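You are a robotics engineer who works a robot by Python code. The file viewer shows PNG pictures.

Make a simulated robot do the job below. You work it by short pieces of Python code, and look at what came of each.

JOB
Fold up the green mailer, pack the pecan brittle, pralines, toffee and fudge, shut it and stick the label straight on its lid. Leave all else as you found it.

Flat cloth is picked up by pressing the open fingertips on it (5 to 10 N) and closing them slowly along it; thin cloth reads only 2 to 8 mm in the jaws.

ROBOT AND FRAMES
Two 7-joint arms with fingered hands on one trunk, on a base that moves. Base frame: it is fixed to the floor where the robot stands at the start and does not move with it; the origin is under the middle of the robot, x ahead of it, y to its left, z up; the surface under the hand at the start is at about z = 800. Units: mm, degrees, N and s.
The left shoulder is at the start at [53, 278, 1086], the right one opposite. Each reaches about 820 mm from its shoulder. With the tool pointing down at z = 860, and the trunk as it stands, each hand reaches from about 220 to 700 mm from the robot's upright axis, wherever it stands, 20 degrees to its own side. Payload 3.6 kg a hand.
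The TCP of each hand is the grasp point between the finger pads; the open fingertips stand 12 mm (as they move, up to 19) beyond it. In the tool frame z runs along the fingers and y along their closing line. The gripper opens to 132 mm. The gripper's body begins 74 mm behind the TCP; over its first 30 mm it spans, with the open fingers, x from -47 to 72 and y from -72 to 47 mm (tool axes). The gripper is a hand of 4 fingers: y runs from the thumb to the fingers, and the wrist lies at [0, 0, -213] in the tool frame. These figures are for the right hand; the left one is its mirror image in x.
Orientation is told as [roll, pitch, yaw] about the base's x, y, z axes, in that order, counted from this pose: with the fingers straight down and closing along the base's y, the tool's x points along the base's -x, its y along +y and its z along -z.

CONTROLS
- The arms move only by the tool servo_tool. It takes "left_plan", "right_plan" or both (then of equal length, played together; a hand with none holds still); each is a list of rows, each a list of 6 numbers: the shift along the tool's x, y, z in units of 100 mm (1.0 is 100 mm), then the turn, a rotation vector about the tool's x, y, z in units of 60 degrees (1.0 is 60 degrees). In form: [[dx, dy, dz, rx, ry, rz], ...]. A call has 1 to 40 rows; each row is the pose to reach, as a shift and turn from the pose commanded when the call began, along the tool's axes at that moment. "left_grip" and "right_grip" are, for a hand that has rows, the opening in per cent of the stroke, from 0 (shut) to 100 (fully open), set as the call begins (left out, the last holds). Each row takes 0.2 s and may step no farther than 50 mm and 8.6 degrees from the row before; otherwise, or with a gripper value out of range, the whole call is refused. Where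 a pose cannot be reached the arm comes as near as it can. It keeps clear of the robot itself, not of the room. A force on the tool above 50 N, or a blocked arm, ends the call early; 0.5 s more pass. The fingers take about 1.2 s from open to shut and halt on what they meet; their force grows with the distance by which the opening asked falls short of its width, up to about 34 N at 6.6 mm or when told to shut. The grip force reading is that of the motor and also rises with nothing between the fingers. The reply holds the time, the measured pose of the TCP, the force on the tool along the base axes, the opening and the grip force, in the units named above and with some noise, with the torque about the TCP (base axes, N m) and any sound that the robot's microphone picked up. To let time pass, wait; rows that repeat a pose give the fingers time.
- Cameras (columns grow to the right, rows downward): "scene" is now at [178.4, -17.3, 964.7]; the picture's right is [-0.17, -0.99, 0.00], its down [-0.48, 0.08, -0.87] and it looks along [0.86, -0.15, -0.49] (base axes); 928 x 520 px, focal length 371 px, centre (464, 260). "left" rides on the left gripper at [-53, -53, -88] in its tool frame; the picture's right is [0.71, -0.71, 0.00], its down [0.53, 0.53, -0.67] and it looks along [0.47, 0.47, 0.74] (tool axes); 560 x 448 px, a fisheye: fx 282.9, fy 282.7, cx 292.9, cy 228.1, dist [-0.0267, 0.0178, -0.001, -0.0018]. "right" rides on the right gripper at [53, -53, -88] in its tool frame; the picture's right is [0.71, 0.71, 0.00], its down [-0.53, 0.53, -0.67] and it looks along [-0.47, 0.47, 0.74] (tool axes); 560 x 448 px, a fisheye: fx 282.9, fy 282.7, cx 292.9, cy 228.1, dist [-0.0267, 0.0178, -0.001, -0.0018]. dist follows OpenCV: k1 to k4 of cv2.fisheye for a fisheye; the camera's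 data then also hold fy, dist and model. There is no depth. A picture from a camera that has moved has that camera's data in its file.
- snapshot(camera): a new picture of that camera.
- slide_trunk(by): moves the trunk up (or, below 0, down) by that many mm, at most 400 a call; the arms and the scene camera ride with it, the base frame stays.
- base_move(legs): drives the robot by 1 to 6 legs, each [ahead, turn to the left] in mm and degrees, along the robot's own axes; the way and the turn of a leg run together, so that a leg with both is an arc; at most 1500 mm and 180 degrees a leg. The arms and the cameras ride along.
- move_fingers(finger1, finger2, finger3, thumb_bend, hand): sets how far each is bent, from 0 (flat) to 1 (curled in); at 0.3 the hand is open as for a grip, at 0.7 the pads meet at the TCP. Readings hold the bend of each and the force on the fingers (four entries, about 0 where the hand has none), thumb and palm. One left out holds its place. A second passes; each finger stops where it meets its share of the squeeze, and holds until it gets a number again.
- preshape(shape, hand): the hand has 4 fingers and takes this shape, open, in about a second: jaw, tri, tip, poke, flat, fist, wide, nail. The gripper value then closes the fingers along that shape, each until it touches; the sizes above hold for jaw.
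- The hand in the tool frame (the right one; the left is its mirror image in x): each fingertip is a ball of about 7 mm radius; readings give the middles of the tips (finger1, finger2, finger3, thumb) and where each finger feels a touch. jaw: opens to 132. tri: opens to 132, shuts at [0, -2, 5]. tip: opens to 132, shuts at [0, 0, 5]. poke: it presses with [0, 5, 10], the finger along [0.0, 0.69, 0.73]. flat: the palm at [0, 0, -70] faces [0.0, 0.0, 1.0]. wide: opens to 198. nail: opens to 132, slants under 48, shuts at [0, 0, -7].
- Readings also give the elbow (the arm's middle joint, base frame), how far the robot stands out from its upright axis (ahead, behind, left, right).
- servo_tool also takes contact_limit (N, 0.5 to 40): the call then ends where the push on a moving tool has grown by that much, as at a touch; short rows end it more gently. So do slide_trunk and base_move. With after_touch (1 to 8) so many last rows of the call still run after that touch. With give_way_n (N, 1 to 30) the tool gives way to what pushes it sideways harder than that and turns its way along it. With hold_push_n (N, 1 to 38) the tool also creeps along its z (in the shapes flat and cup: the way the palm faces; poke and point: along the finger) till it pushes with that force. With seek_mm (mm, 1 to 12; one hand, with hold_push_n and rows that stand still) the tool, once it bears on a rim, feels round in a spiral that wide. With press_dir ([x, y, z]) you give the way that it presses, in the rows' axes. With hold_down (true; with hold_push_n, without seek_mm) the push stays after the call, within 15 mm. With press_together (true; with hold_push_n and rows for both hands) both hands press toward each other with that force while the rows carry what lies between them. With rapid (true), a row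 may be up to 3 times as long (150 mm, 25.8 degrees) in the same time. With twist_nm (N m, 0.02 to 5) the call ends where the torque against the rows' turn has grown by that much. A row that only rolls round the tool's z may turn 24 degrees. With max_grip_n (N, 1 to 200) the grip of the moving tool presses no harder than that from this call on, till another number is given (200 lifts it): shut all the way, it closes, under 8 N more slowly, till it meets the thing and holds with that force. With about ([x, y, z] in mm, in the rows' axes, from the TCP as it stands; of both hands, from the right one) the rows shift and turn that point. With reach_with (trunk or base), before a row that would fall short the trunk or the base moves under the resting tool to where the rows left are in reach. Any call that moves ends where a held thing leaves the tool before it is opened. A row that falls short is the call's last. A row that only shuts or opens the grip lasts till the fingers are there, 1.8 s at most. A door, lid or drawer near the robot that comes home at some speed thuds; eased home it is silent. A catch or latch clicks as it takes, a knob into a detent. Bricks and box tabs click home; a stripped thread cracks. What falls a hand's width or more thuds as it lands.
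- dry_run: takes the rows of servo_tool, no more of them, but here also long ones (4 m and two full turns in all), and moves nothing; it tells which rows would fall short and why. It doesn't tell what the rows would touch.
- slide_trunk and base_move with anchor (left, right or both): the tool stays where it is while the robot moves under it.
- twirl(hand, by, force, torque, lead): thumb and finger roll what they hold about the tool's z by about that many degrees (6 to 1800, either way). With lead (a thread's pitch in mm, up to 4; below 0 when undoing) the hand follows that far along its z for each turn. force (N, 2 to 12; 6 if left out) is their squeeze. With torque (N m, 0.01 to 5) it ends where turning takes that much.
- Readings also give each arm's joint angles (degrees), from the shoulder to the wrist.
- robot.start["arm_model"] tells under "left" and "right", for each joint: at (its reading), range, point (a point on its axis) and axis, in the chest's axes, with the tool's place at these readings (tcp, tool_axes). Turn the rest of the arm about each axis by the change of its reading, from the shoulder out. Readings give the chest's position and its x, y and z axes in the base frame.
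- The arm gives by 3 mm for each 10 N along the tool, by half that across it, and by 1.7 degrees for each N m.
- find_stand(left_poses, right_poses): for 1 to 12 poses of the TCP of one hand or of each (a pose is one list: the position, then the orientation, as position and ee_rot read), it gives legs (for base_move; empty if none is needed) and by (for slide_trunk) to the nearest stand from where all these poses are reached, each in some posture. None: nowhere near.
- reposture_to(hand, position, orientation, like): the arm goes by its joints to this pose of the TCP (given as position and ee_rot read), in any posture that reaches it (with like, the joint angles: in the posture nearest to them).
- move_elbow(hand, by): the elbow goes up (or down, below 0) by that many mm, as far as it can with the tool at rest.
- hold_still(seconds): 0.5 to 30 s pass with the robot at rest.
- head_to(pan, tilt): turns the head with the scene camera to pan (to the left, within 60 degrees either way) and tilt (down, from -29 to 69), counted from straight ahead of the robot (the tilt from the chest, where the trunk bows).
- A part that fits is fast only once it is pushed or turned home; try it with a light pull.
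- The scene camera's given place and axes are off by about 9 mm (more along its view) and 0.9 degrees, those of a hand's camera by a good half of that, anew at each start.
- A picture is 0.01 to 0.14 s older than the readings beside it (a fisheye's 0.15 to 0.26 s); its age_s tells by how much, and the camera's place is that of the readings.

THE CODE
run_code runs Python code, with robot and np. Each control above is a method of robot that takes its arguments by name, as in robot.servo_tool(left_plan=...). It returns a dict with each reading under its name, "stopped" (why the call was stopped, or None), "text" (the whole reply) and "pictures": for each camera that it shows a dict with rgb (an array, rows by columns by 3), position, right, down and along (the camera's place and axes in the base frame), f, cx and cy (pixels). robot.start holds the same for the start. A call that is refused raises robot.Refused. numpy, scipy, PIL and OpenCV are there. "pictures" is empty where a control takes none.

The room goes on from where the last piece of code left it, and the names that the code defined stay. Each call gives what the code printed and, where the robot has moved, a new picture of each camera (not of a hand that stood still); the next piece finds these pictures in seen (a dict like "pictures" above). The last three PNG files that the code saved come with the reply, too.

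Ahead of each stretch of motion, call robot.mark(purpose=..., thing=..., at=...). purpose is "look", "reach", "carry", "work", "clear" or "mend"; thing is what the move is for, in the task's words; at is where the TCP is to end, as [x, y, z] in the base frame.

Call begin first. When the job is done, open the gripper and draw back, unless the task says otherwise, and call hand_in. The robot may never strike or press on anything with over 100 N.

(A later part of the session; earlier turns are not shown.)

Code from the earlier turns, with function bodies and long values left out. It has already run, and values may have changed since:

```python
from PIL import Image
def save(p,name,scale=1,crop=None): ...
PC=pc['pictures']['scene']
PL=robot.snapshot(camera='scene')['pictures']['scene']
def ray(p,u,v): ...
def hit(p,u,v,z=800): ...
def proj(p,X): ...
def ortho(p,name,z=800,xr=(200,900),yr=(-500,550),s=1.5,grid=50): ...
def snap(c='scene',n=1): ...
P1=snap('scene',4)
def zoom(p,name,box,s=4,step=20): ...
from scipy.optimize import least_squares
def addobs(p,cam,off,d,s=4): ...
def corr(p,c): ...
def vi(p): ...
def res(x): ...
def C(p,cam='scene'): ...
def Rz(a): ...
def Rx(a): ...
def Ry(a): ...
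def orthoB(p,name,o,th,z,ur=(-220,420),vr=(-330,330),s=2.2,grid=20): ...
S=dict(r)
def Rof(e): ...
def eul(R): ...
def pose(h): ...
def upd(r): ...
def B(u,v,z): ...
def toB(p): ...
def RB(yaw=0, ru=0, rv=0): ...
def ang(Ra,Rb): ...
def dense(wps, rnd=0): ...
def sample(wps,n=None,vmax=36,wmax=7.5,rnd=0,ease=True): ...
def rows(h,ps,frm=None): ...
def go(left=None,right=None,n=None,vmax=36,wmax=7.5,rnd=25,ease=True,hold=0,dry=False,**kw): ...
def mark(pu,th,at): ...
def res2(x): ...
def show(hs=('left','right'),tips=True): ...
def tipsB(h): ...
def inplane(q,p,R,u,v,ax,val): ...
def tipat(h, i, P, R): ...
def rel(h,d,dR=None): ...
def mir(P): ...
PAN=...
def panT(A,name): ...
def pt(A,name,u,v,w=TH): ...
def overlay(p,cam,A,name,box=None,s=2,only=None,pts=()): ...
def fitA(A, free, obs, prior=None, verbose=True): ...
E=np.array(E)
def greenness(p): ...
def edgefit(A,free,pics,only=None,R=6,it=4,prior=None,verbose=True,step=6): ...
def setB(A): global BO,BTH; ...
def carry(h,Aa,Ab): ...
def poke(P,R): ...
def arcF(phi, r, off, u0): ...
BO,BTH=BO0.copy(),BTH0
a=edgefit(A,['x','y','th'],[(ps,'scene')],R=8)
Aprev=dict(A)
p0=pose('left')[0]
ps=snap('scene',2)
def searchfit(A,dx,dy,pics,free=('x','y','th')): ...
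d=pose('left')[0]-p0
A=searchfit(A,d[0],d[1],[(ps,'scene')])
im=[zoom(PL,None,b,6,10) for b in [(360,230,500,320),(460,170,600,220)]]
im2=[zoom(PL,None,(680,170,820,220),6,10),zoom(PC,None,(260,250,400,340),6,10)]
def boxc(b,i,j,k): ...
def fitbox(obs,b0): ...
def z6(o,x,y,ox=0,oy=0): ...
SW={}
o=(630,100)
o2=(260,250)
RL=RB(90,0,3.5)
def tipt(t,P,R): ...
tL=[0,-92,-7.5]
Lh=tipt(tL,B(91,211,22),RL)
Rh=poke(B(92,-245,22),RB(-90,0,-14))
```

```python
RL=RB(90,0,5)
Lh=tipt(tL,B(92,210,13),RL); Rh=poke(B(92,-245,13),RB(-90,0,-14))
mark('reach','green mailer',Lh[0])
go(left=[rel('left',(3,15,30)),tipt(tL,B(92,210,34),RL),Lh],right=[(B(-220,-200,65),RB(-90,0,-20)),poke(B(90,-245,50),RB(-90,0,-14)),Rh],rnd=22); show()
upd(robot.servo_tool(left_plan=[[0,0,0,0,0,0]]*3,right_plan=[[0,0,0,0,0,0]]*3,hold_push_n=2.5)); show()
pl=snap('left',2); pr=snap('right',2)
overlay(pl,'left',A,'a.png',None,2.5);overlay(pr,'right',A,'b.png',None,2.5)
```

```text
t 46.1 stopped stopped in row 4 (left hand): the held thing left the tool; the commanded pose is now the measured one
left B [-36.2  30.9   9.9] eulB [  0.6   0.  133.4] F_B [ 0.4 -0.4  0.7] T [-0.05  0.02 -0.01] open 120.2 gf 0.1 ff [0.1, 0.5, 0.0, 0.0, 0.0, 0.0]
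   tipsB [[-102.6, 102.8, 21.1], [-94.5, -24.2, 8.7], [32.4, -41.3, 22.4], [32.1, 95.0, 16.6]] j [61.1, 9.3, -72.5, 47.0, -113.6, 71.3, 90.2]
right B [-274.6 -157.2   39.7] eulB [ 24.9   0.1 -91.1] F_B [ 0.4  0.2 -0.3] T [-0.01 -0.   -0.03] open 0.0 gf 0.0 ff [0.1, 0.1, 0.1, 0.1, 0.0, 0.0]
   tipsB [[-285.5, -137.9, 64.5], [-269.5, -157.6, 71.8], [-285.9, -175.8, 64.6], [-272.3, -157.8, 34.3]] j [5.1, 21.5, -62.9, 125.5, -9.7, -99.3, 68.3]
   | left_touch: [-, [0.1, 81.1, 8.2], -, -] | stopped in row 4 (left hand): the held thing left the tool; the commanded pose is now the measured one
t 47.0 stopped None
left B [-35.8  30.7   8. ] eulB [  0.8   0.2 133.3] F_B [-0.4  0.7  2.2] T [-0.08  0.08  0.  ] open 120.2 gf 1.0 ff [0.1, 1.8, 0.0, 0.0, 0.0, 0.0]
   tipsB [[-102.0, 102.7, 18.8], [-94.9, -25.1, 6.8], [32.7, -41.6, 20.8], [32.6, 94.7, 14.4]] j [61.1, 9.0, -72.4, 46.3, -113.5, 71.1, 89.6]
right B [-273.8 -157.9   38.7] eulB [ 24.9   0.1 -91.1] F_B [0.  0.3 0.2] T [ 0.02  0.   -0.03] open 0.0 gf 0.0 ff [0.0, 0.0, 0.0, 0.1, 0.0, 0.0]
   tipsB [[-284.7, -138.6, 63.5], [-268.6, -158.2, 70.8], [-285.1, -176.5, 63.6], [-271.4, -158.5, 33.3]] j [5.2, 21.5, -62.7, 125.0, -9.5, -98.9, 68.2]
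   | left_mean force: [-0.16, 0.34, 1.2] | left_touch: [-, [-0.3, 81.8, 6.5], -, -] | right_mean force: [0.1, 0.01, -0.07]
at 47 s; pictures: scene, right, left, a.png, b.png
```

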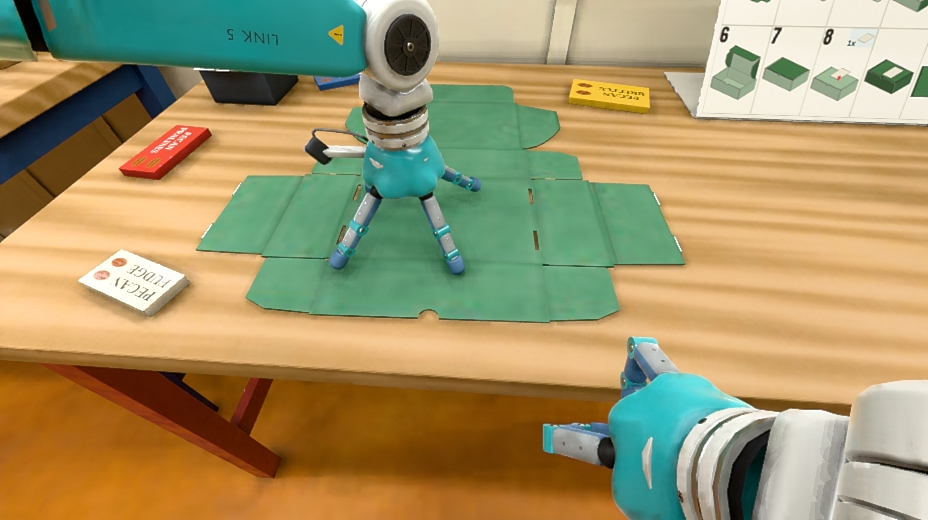

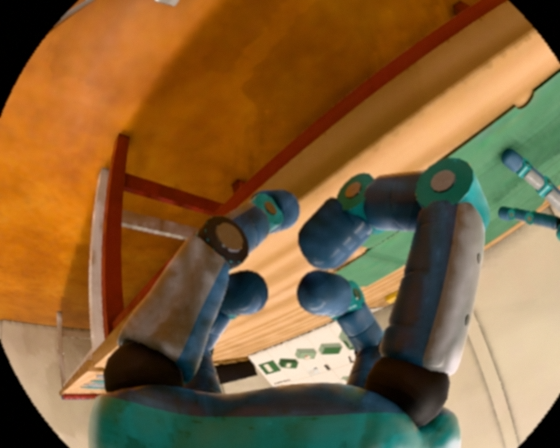

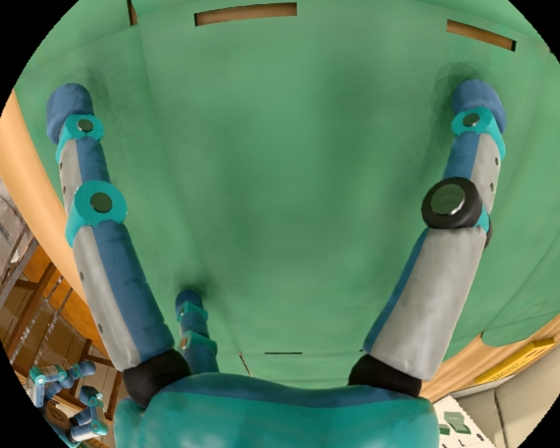

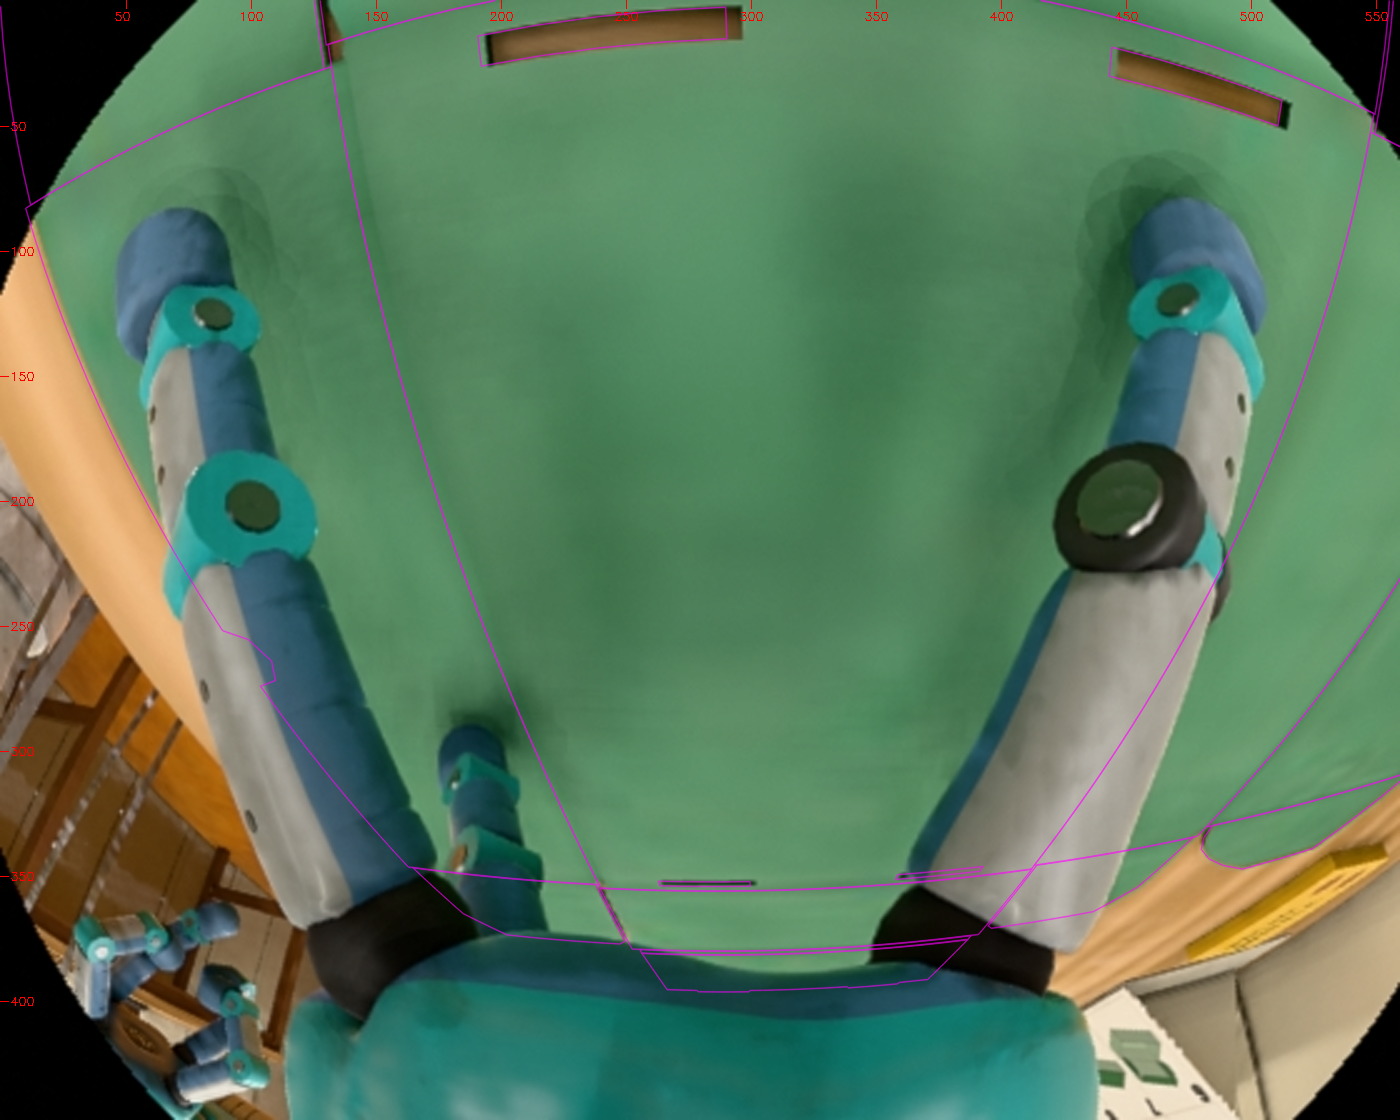

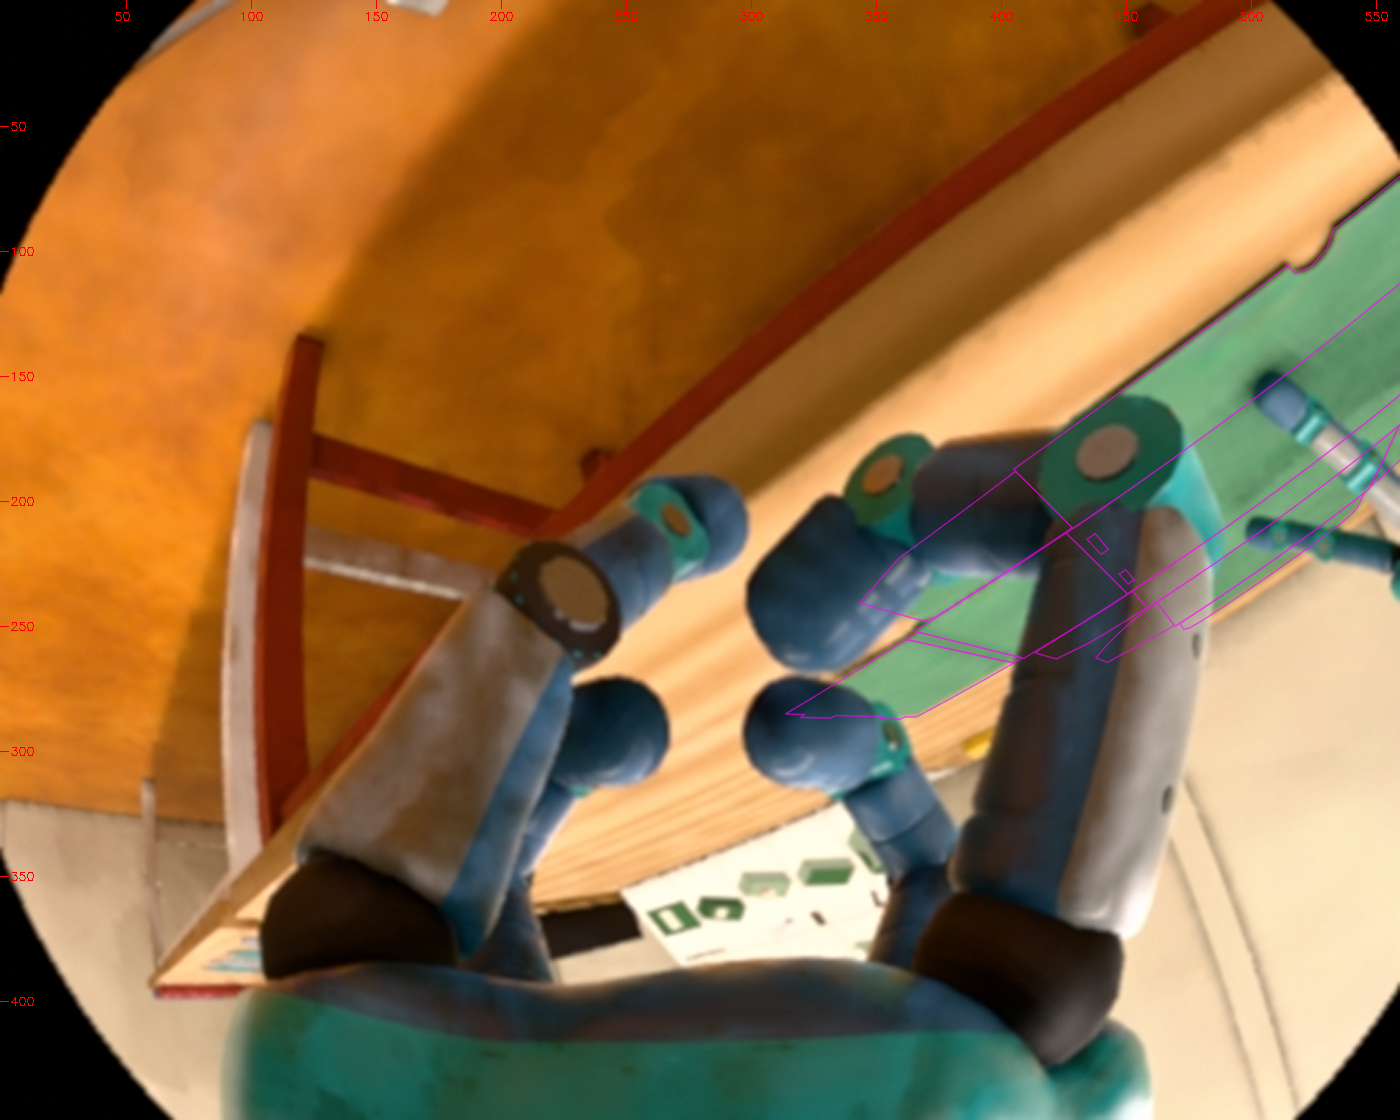

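```python
class Halt(Exception): pass
def chk(r):
    if r['stopped']: show(); raise Halt(r['stopped'])
    return r
RL=RB(90,0,6); tL=[0.3,-73.4,4.7]
Lh=tipt(tL,B(92,210,13),RL); Rh=poke(B(92,-245,13),RB(-90,0,-14))
Lw=[rel('left',(3,12,30)),tipt(tL,B(92,210,34),RL),Lh]; Rw=[(B(-200,-200,65),RB(-90,0,-20)),poke(B(90,-245,50),RB(-90,0,-14)),Rh]
t=go(left=Lw,right=Rw,dry=True); print(t)
if t.startswith('every'):
    mark('reach','green mailer',Lh[0])
    chk(go(left=Lw,right=Rw,rnd=22,left_grip=100)); show()
    pl=snap('left',2); pr=snap('right',2)
    overlay(pl,'left',A,'a.png',None,2.5);overlay(pr,'right',A,'b.png',None,2.5)
```

```text
every row is in reach
left fingertips at the last pose, as now bent (base frame): [[509.0, 271.0, 837.0], [410.0, 190.0, 832.0], [474.0, 76.0, 838.0], [582.0, 158.0, 823.0]]
right fingertips at the last pose, as now bent (base frame): [[476.0, -266.0, 846.0], [491.0, -288.0, 850.0], [469.0, -304.0, 846.0], [481.0, -286.0, 814.0]]
t 50.3 stopped None
left B [ 20.5 212.3  25.2] eulB [ 5.9 -0.2 90. ] F_B [0.1 0.7 0.7] T [ 0.01 -0.03  0.02] open 131.2 gf 0.0 ff [0.0, 0.0, 0.0, 0.1, 0.0, 0.0]
   tipsB [[19.9, 284.8, 21.1], [-53.0, 211.7, 27.1], [20.1, 140.1, 19.7], [91.8, 212.2, 12.9]] j [65.3, 14.6, -69.6, 17.5, -99.3, 73.2, 10.9]
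right B [  92.7 -243.8   21.2] eulB [ 14.1   0.  -90. ] F_B [-0.  -0.5 -0.4] T [0.01 0.03 0.01] open 0.0 gf 0.0 ff [0.0, 0.1, 0.1, 0.0, 0.1, 0.0]
   tipsB [[86.3, -224.7, 47.6], [103.8, -244.0, 51.7], [86.6, -262.6, 47.7], [94.0, -244.4, 15.5]] j [52.7, 12.7, -31.8, 35.8, 32.7, -66.0, 24.1]
at 50 s; pictures: scene, right, left, a.png, b.png
```

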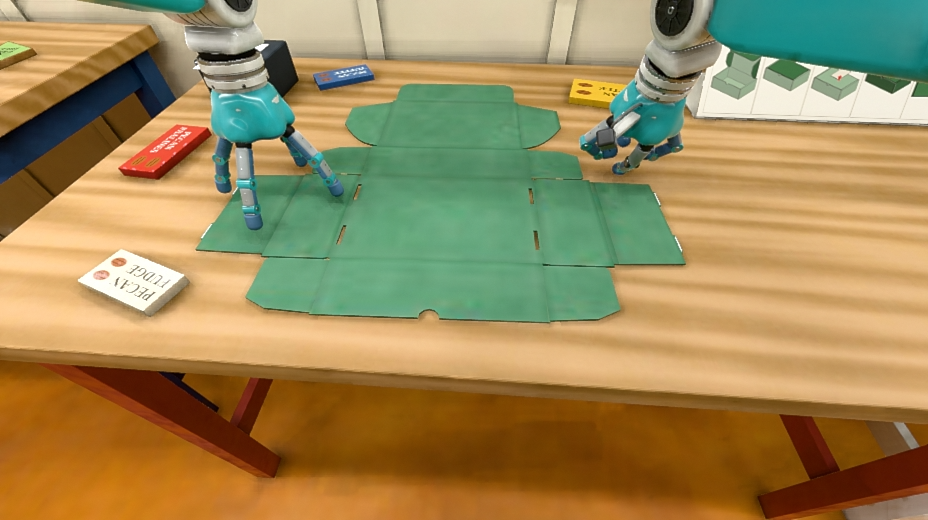

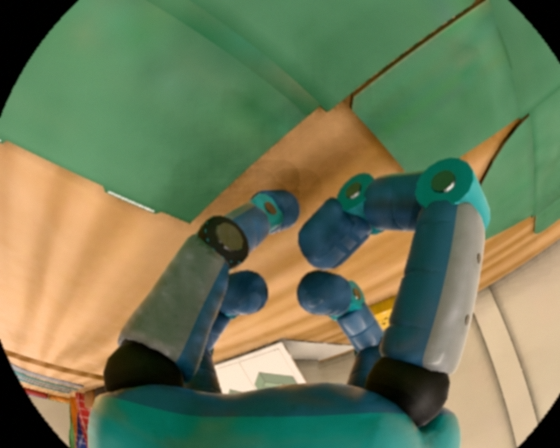

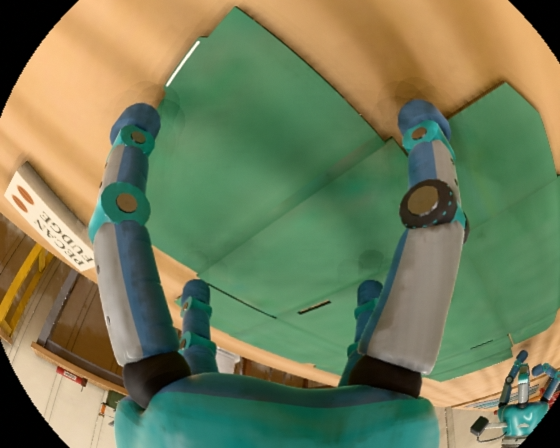

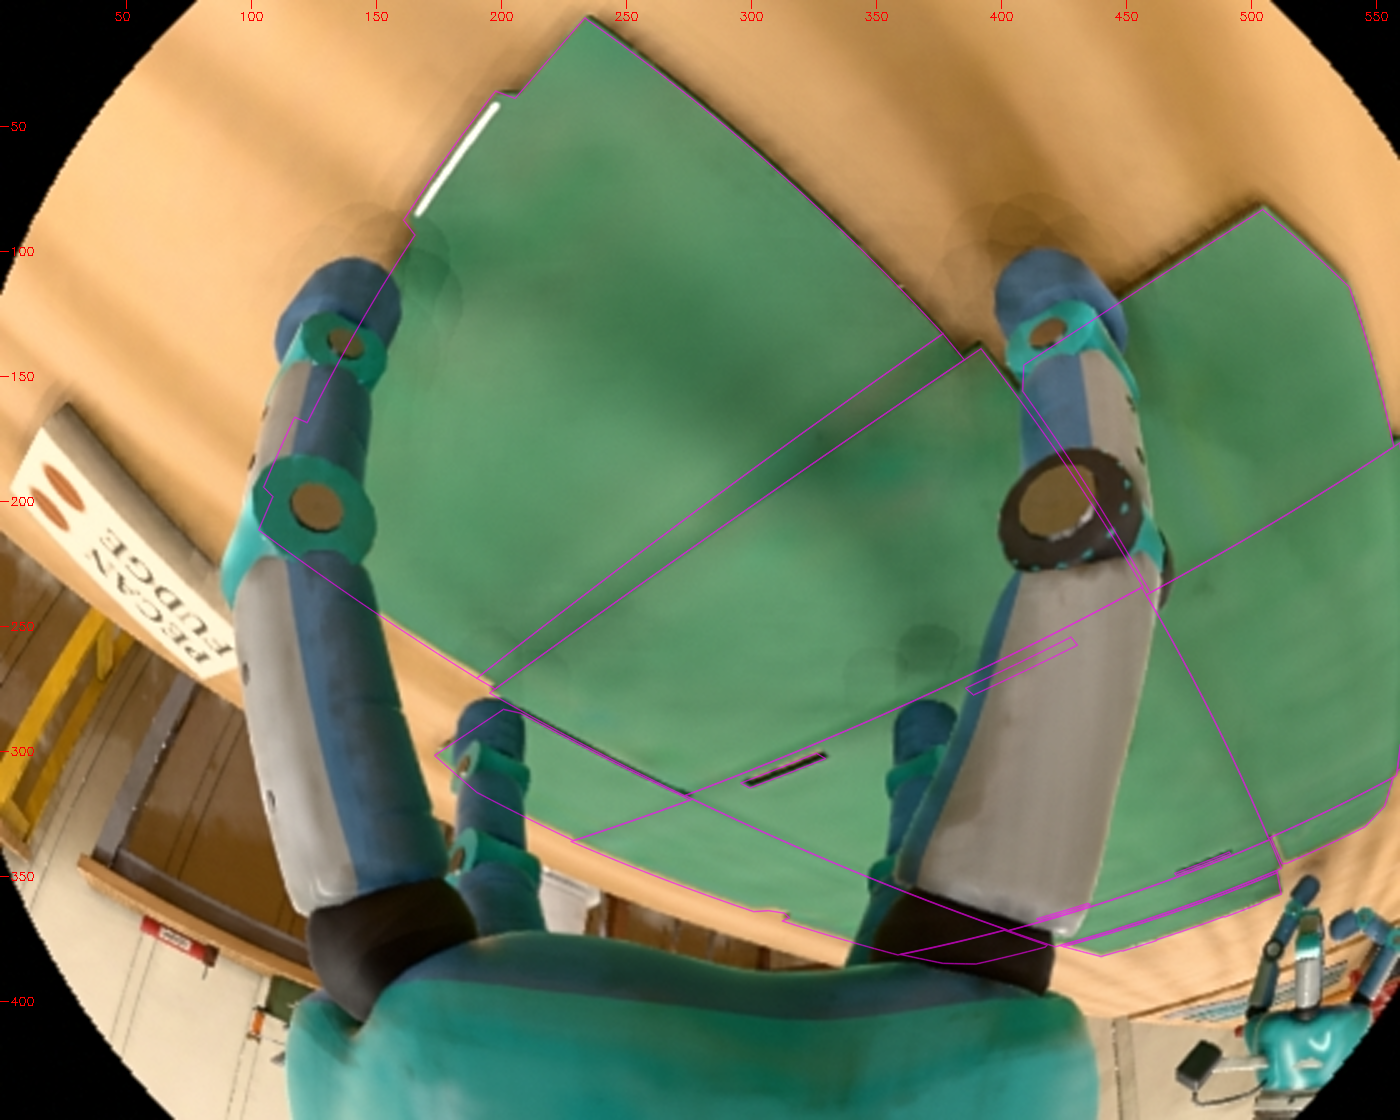

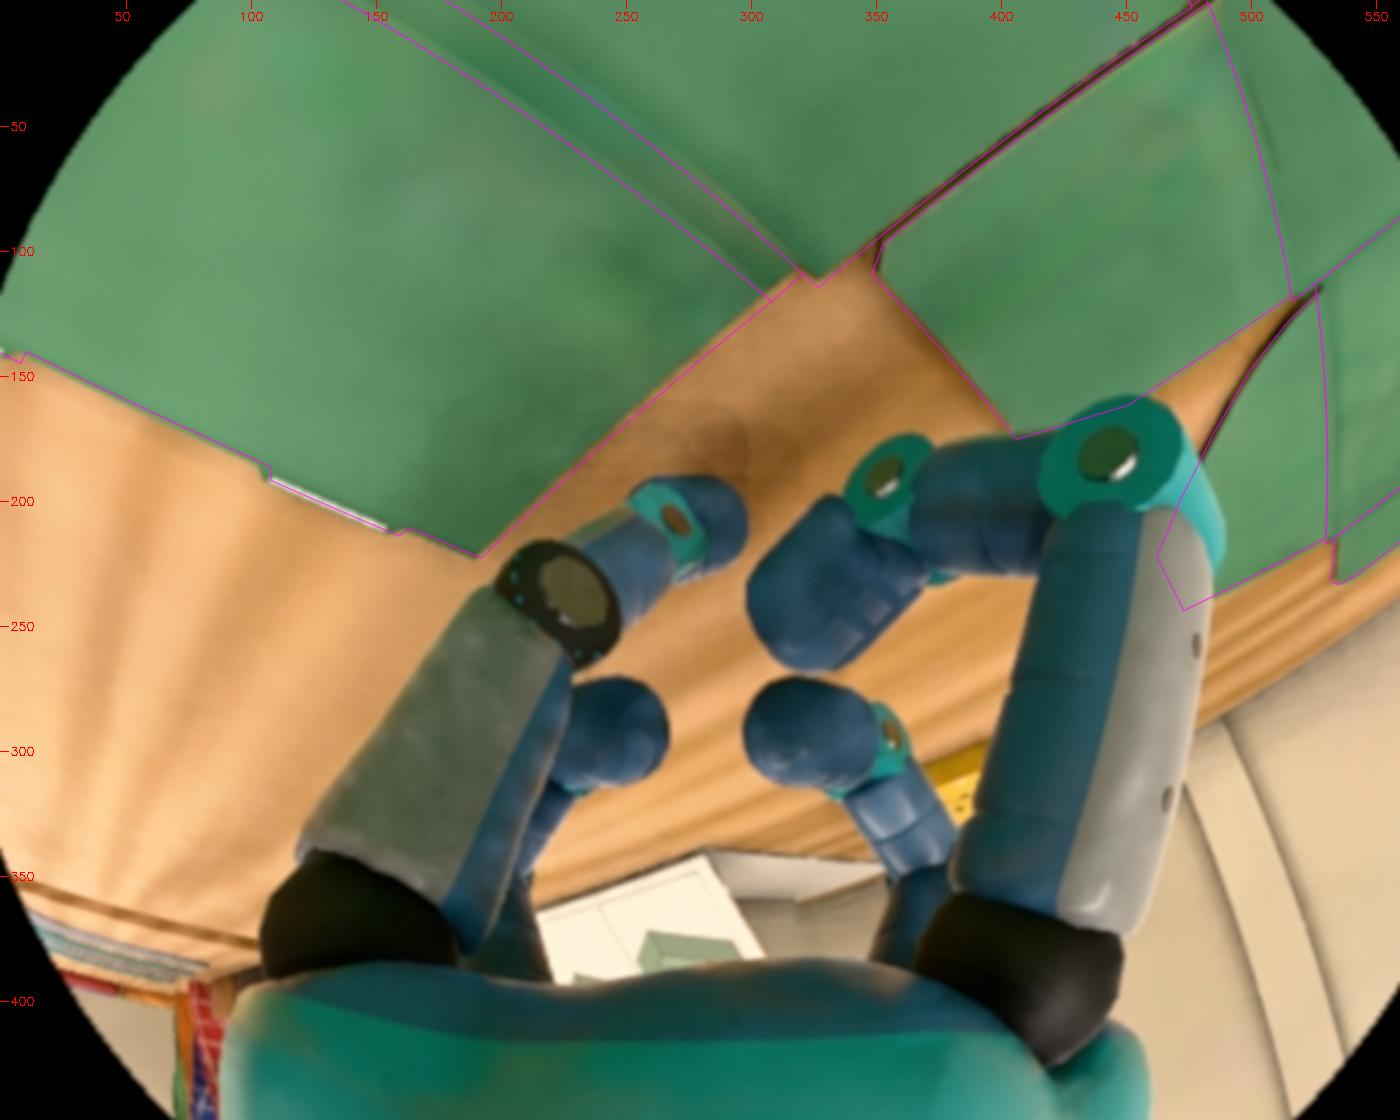

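```python
mark('carry','green mailer',B(-150,150,18))
chk(go(left=[tipt(tL,B(89,207,8.5),RL)],right=[poke(B(89,-245,8.0),RB(-90,0,-14))],vmax=8))
chk(upd(robot.servo_tool(left_plan=[[0,0,0,0,0,0]]*2,right_plan=[[0,0,0,0,0,0]]*2,hold_push_n=2.5))); show()
def shifted(A,du,dv,th):
    t=np.array([A['x'],A['y'],0])+Rz(A['th'])@np.array([du,dv,0]); a=dict(A); a.update(x=t[0],y=t[1],th=th); return a
Am=shifted(A,-36,-48,-11.0); A1=shifted(A,-164.5,-56,-12.46)
def hookpath(h,i,uv,poses):
    p,R=pose(h); tb=p+R@np.array(S[h+'_fingertips'][i]); out=[]
    for a in poses:
        X=pt(a,'base',*uv); dR=Rz(a['th']-A['th']); X[2]=tb[2]
        out.append((X+dR@(p-tb),dR@R))
    return out
if S['left_wrist_force'][2]>1.2 and S['right_wrist_force'][2]>1.2:
    Lw=hookpath('left',3,(84.5,201.5),[A,Am,A1]); Rw=hookpath('right',3,(81,-245),[A,Am,A1])
    chk(go(left=Lw,right=Rw,vmax=14,rnd=12)); show()
    ps=snap('scene',3); pl=snap('left',2); pr=snap('right',2)
    A=edgefit(A1,['x','y','th','F'],[(ps,'scene'),(pl,'left'),(pr,'right')],R=10); print(A1)
    overlay(ps,'scene',A,'a.png',(130,60,830,520),2.2)
```

```text
t 52.1 stopped None
left B [ 16.1 205.2  18.9] eulB [ 5.9 -0.1 90. ] F_B [-1.1  0.1 -0.3] T [ 0.02 -0.04 -0.01] open 131.2 gf 0.1 ff [0.0, 0.0, 0.0, 0.1, 0.0, 0.1]
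   tipsB [[15.5, 277.7, 14.7], [-57.4, 204.5, 20.8], [15.7, 133.0, 13.5], [87.4, 205.1, 6.6]] j [64.2, 15.5, -70.1, 21.2, -99.9, 72.8, 13.6]
right B [  89.1 -245.7   12.4] eulB [ 14.   0. -90.] F_B [ 0.4 -0.2  0.8] T [ 0.01 -0.01  0.03] open 0.0 gf 0.0 ff [0.0, 0.0, 0.0, 0.0, 1.3, 0.1]
   tipsB [[82.7, -226.6, 38.8], [100.2, -246.0, 42.9], [83.1, -264.5, 38.9], [90.6, -245.2, 7.5]] j [51.7, 12.6, -32.0, 36.0, 32.4, -65.3, 24.4]
   | left_mean force: [-0.06, 0.04, -0.1] | right_mean force: [-0.05, 0.1, 0.85] | right_touch: [-, -, -, [-0.1, 1.2, 13.9]]
at 52 s; pictures: scene, right, left
```

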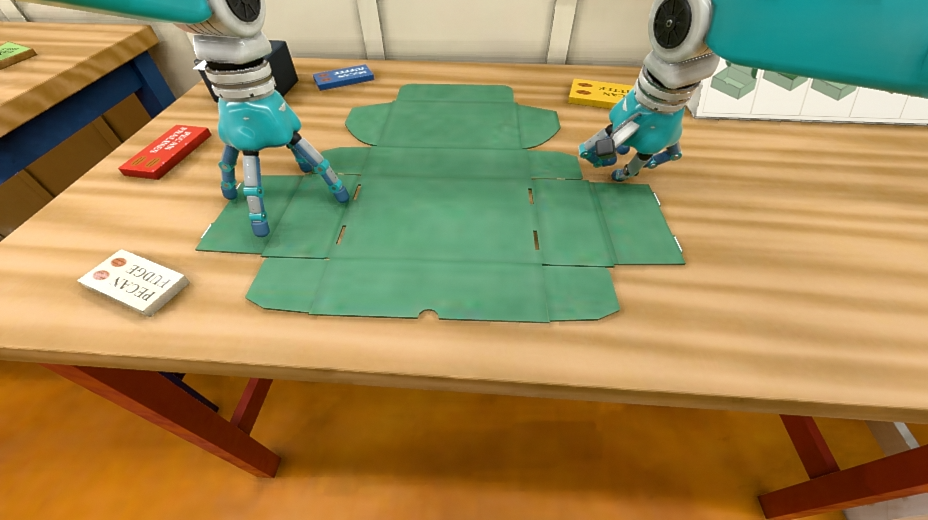

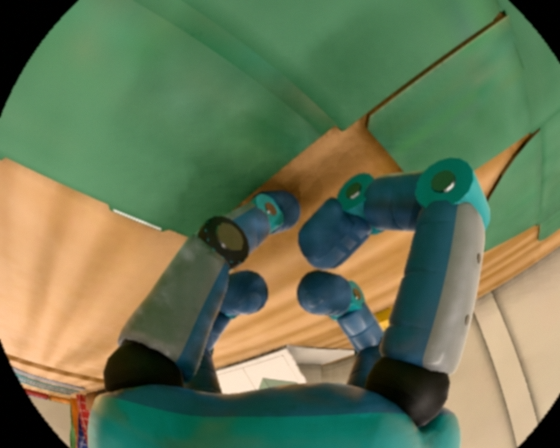

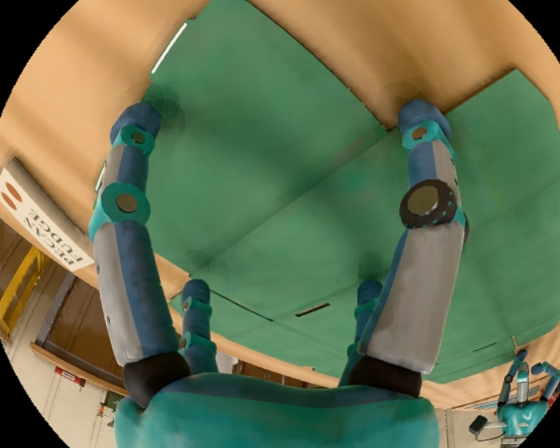

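```python
chk(upd(robot.servo_tool(left_plan=[[0,0,0,0,0,0]]*4,right_plan=[[0,0,0,0,0,0]]*4,hold_push_n=3))); show()
if S['left_finger forces'][3]+S['left_finger forces'][4]>1.2 and S['right_finger forces'][4]>1.2:
    Lw=hookpath('left',3,(84.5,201.5),[A,Am,A1]); Rw=hookpath('right',3,(81,-245),[A,Am,A1])
    chk(go(left=Lw,right=Rw,vmax=14,rnd=12)); show()
    ps=snap('scene',3); pl=snap('left',2); pr=snap('right',2)
    A=edgefit(A1,['x','y','th','F'],[(ps,'scene'),(pl,'left'),(pr,'right')],R=10); print(A1)
    overlay(ps,'scene',A,'a.png',(130,60,830,520),2.2)
```

```text
t 53.2 stopped None
left B [ 17.3 206.1  18. ] eulB [ 5.3 -0.2 90.1] F_B [-2.7 -0.7  3.7] T [-0.03 -0.3   0.  ] open 131.1 gf 0.1 ff [0.1, 0.0, 0.0, 0.1, 4.0, 0.0]
   tipsB [[16.7, 278.7, 13.9], [-56.2, 205.4, 19.1], [17.1, 134.0, 12.5], [88.8, 206.2, 6.5]] j [64.4, 14.4, -70.0, 18.7, -99.8, 71.9, 12.3]
right B [  90.1 -245.6   11. ] eulB [ 14.1   0.  -90. ] F_B [ 0.6 -0.8  1.3] T [-0.    0.02  0.04] open 0.0 gf 0.0 ff [0.0, 0.0, 0.0, 0.1, 1.6, 0.1]
   tipsB [[83.6, -226.5, 37.4], [101.2, -245.8, 41.5], [84.0, -264.4, 37.5], [91.6, -245.1, 6.1]] j [52.3, 12.2, -31.9, 34.4, 32.5, -64.5, 23.9]
   | left_mean force: [-0.56, 0.0, 1.68] | left_touch: [-, -, -, [0.1, -77.4, 10.2]] | right_mean force: [-0.04, 0.2, 0.86] | right_touch: [-, -, -, [0.4, 1.2, 12.8]]
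t 57.0 stopped None
left B [-146.2  143.8   18.5] eulB [ 5.7  0.2 88.5] F_B [ 1.4 -0.3  2.5] T [-0.01 -0.21 -0.01] open 131.3 gf 0.0 ff [0.0, 0.0, 0.1, 0.1, 2.5, 0.0]
   tipsB [[-144.8, 216.3, 13.9], [-219.6, 145.1, 20.1], [-148.4, 71.6, 13.5], [-74.8, 141.8, 6.5]] j [52.4, 37.9, -77.4, 90.0, -112.5, 74.7, 59.1]
right B [ -92.8 -304.2   12.9] eulB [ 14.3   0.  -92.1] F_B [ 0.4 -0.4  1.8] T [ 0.   -0.02  0.  ] open 0.0 gf 0.2 ff [0.1, 0.0, 0.1, 0.1, 2.3, 0.0]
   tipsB [[-98.6, -284.9, 39.3], [-81.8, -304.9, 43.5], [-99.7, -322.8, 39.4], [-90.8, -304.7, 8.3]] j [16.3, 30.9, -31.4, 99.5, 25.3, -84.9, 41.4]
   | left_touch: [-, -, -, [-0.4, -75.3, 9.7]] | right_touch: [-, -, -, [0.3, -2.2, 10.8]]
{'x': 259.1, 'y': -58.6, 'th': -11.7, 'F': -0.0} n {'Bk': 3, 'F': 48, 'IL': 45, 'IR': 80, 'SL': 2, 'SR': 12, 'TL': 0, 'TR': 2, 'base': 0, 'dL': 34, 'dR': 50, 'eBL': 30, 'eBR': 41, 'eFL': 30, 'eFR': 11, 'lid': 6, 'tuck': 64} med 0.51
{'x': np.float64(261.1808982175245), 'y': np.float64(-54.16992002719988), 'th': -12.46}
at 57 s; pictures: scene, right, left, a.png
```

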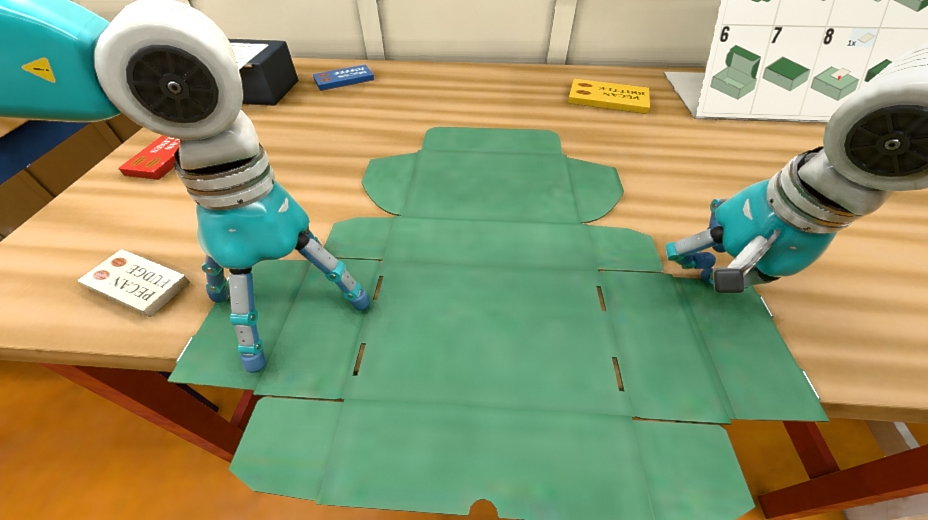

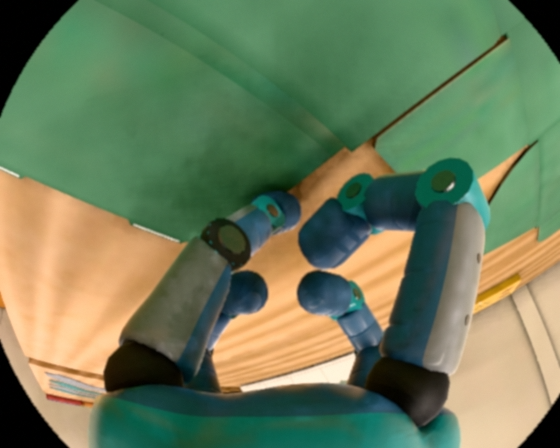

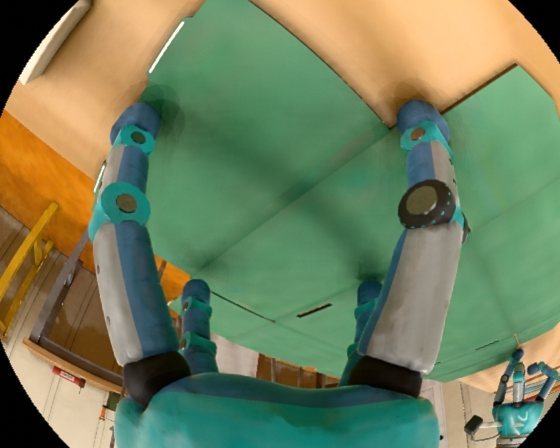

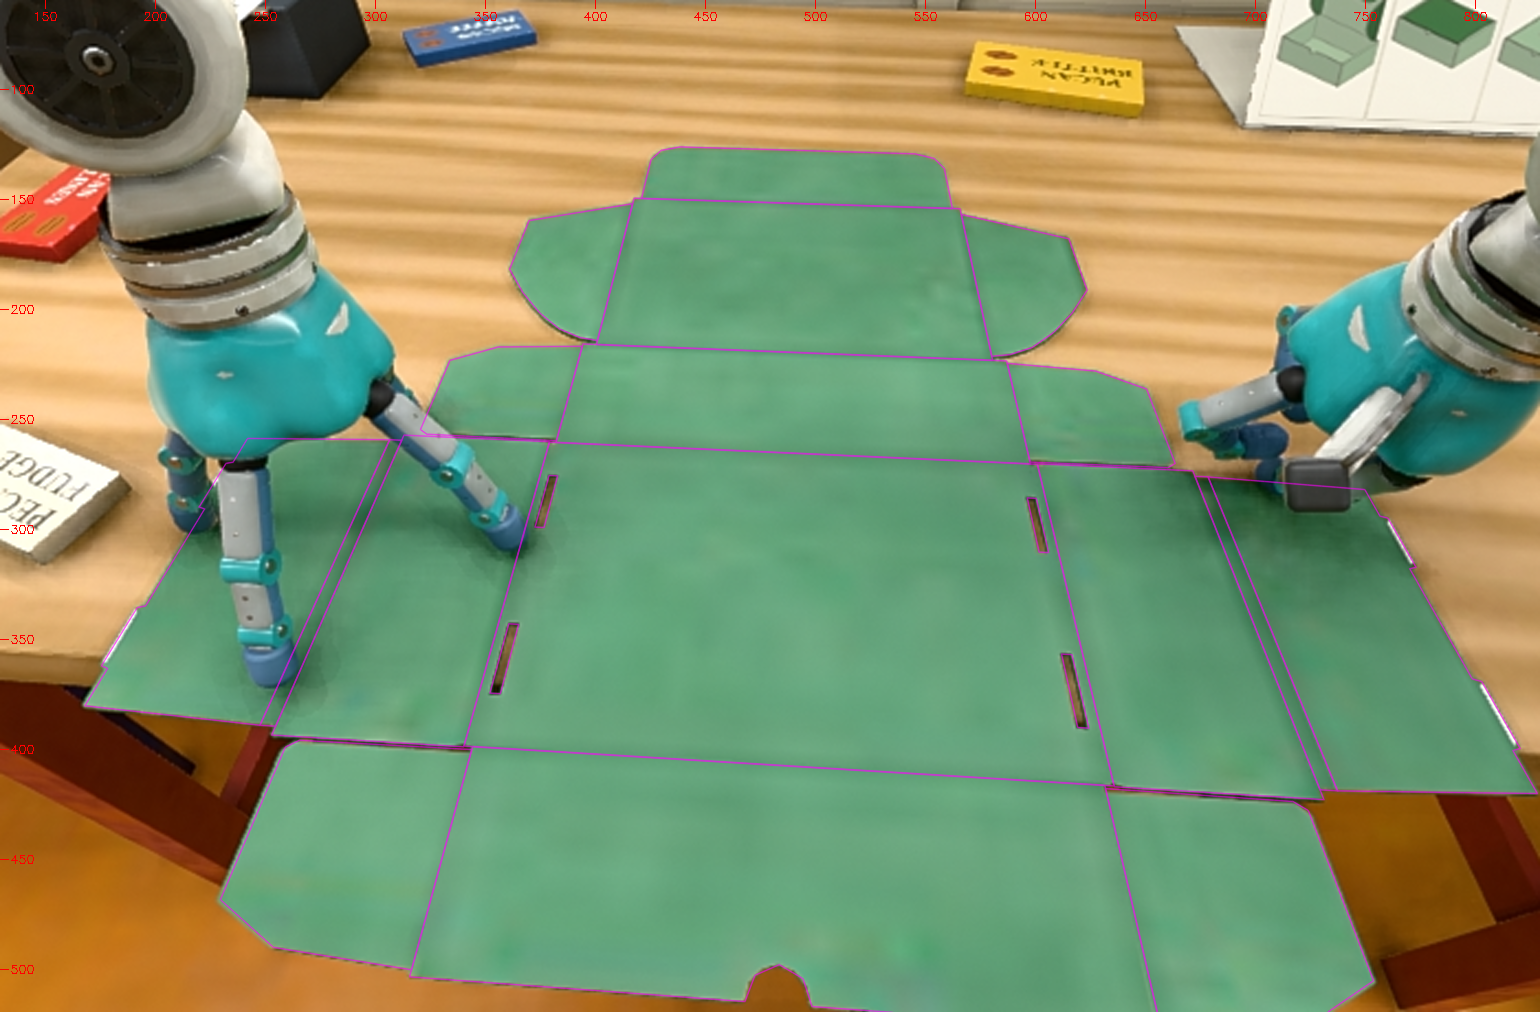

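```python
setB(A); print([toB(e).round(1) for e in E])
TP=np.array([-0.3,0.3,6.5])
VH=-100
pre=[rel('right',(3,0,28)),poke(B(-120,-160,45),RB(-90,0,-24)),poke(B(-182,VH,22),RB(-90,0,-28)),poke(B(-176,VH,-10),RB(-90,0,-28))]
def arcpose(f,r,off,u0,v,tilt): 
    a=arcF(f,r,off,u0); return poke(B(a[0],v,a[1]+0.75),RB(-90,0,tilt))
lift=[poke(B(-153,VH,-10),RB(-90,0,-28))]+[arcpose(f,233,8,80.3,VH,min(0,-28+0.8*f)) for f in np.arange(0,51,2.5)]
print(go(right=pre+lift,dry=True,rnd=0))
print(go(left=[rel('left',(0,0,20)),(B(115,65,34),RB(135)),(B(115,65,17),RB(135))],dry=True))
```

```text
[array([-47.6, 456.6,   0. ]), array([-50. , 283.1,   0. ]), array([-51.5, 192.3,   0. ]), array([-53.6,  31.9,   0. ])]
every row is in reach
right fingertips at the last pose, as now bent (base frame): [[168.0, -123.0, 1007.0], [183.0, -145.0, 1006.0], [161.0, -160.0, 1007.0], [165.0, -141.0, 975.0]]
every row is in reach
left fingertips at the last pose, as now bent (base frame): [[344.0, 43.0, 811.0], [322.0, -58.0, 809.0], [423.0, -79.0, 810.0], [444.0, 21.0, 810.0]]
at 57 s; pictures: scene
```

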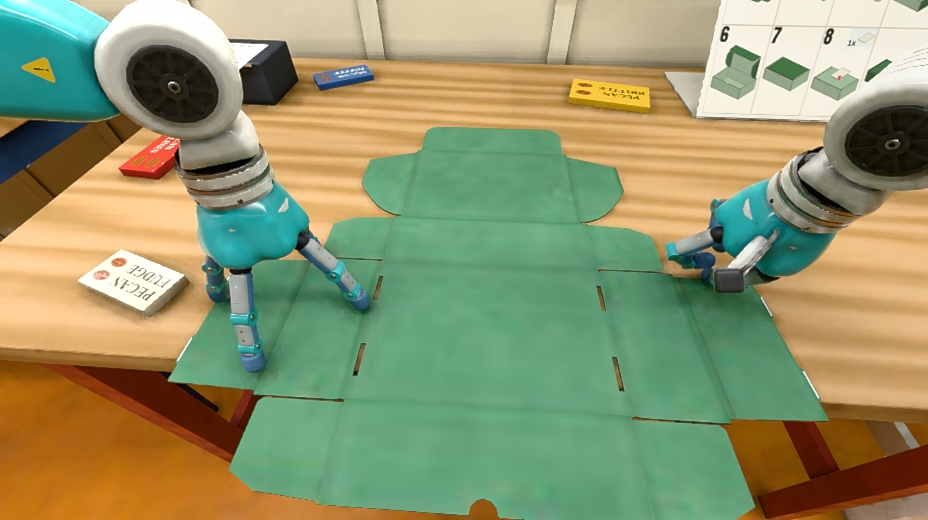

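```python
def press(h,n,rows_=4):
    return chk(upd(robot.servo_tool(**{h+'_plan':[[0,0,0,0,0,0]]*rows_},hold_push_n=n,hold_down=True)))
mark('reach','green mailer',pre[-1][0])
chk(go(left=[rel('left',(2,0,24)),(B(116,65,40),RB(135)),(B(116,65,17.5),RB(135))],right=pre,rnd=16,vmax=30,left_grip=32))
press('left',14); show()
ps=snap('scene',2); pr=snap('right',2)
a=edgefit(A,['x','y','th','F'],[(ps,'scene')],R=6); a=edgefit(A,['x','y','th','F'],[(pr,'right')],R=6)
overlay(pr,'right',A,'b.png',None,2.5,pts=[B(*tipsB('right')[3])])
```

```text
t 61.1 stopped None
left B [115.1  64.3  14.4] eulB [  0.   -0.1 134.6] F_B [-2.9  1.6 14.4] T [ 0.07  0.   -0.02] open 42.7 gf 0.0 ff [2.5, 5.3, 1.5, 0.1, 5.2, 0.0]
   tipsB [[95.1, 84.3, 9.8], [95.6, 44.7, 9.6], [134.0, 45.1, 8.9], [135.2, 83.6, 9.3]] j [61.2, 6.1, -71.6, 47.9, -116.6, 73.4, 94.2]
right B [-182.7  -99.8   -5.6] eulB [ 27.8   0.1 -90. ] F_B [-0.3  1.   0.1] T [ 0.01 -0.01 -0.01] open 0.0 gf 0.1 ff [0.0, 0.0, 0.0, 0.0, 0.0, 0.0]
   tipsB [[-195.2, -80.8, 18.6], [-179.1, -100.1, 26.7], [-194.9, -118.7, 18.7], [-180.0, -100.0, -9.8]] j [-10.0, 21.6, -69.1, 121.4, -27.8, -88.2, 70.0]
   | left_mean force: [-0.99, 2.16, 11.98] | left_touch: [[-26.8, -0.3, 13.4], [0.5, 27.0, 12.8], [26.7, -0.1, 13.4], [0.8, -30.3, 12.2]] | right_mean force: [0.01, 0.26, -0.21]
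{'x': 256.4, 'y': -58.2, 'th': -11.6, 'F': 2.6} n {'Bk': 1, 'F': 16, 'IL': 44, 'IR': 45, 'SL': 5, 'SR': 4, 'TL': 0, 'TR': 0, 'base': 0, 'dL': 23, 'dR': 33, 'eBL': 20, 'eBR': 21, 'eFL': 21, 'eFR': 11, 'lid': 3, 'tuck': 36} med 0.45
{'x': 266.2, 'y': -60.9, 'th': -12.3, 'F': -3.9} n {'Bk': 0, 'F': 6, 'IL': 0, 'IR': 25, 'SL': 0, 'SR': 3, 'TL': 0, 'TR': 0, 'base': 0, 'dL': 3, 'dR': 0, 'eBL': 0, 'eBR': 15, 'eFL': 0, 'eFR': 5, 'lid': 17, 'tuck': 11} med 0.47
at 61 s; pictures: scene, right, left, b.png
```

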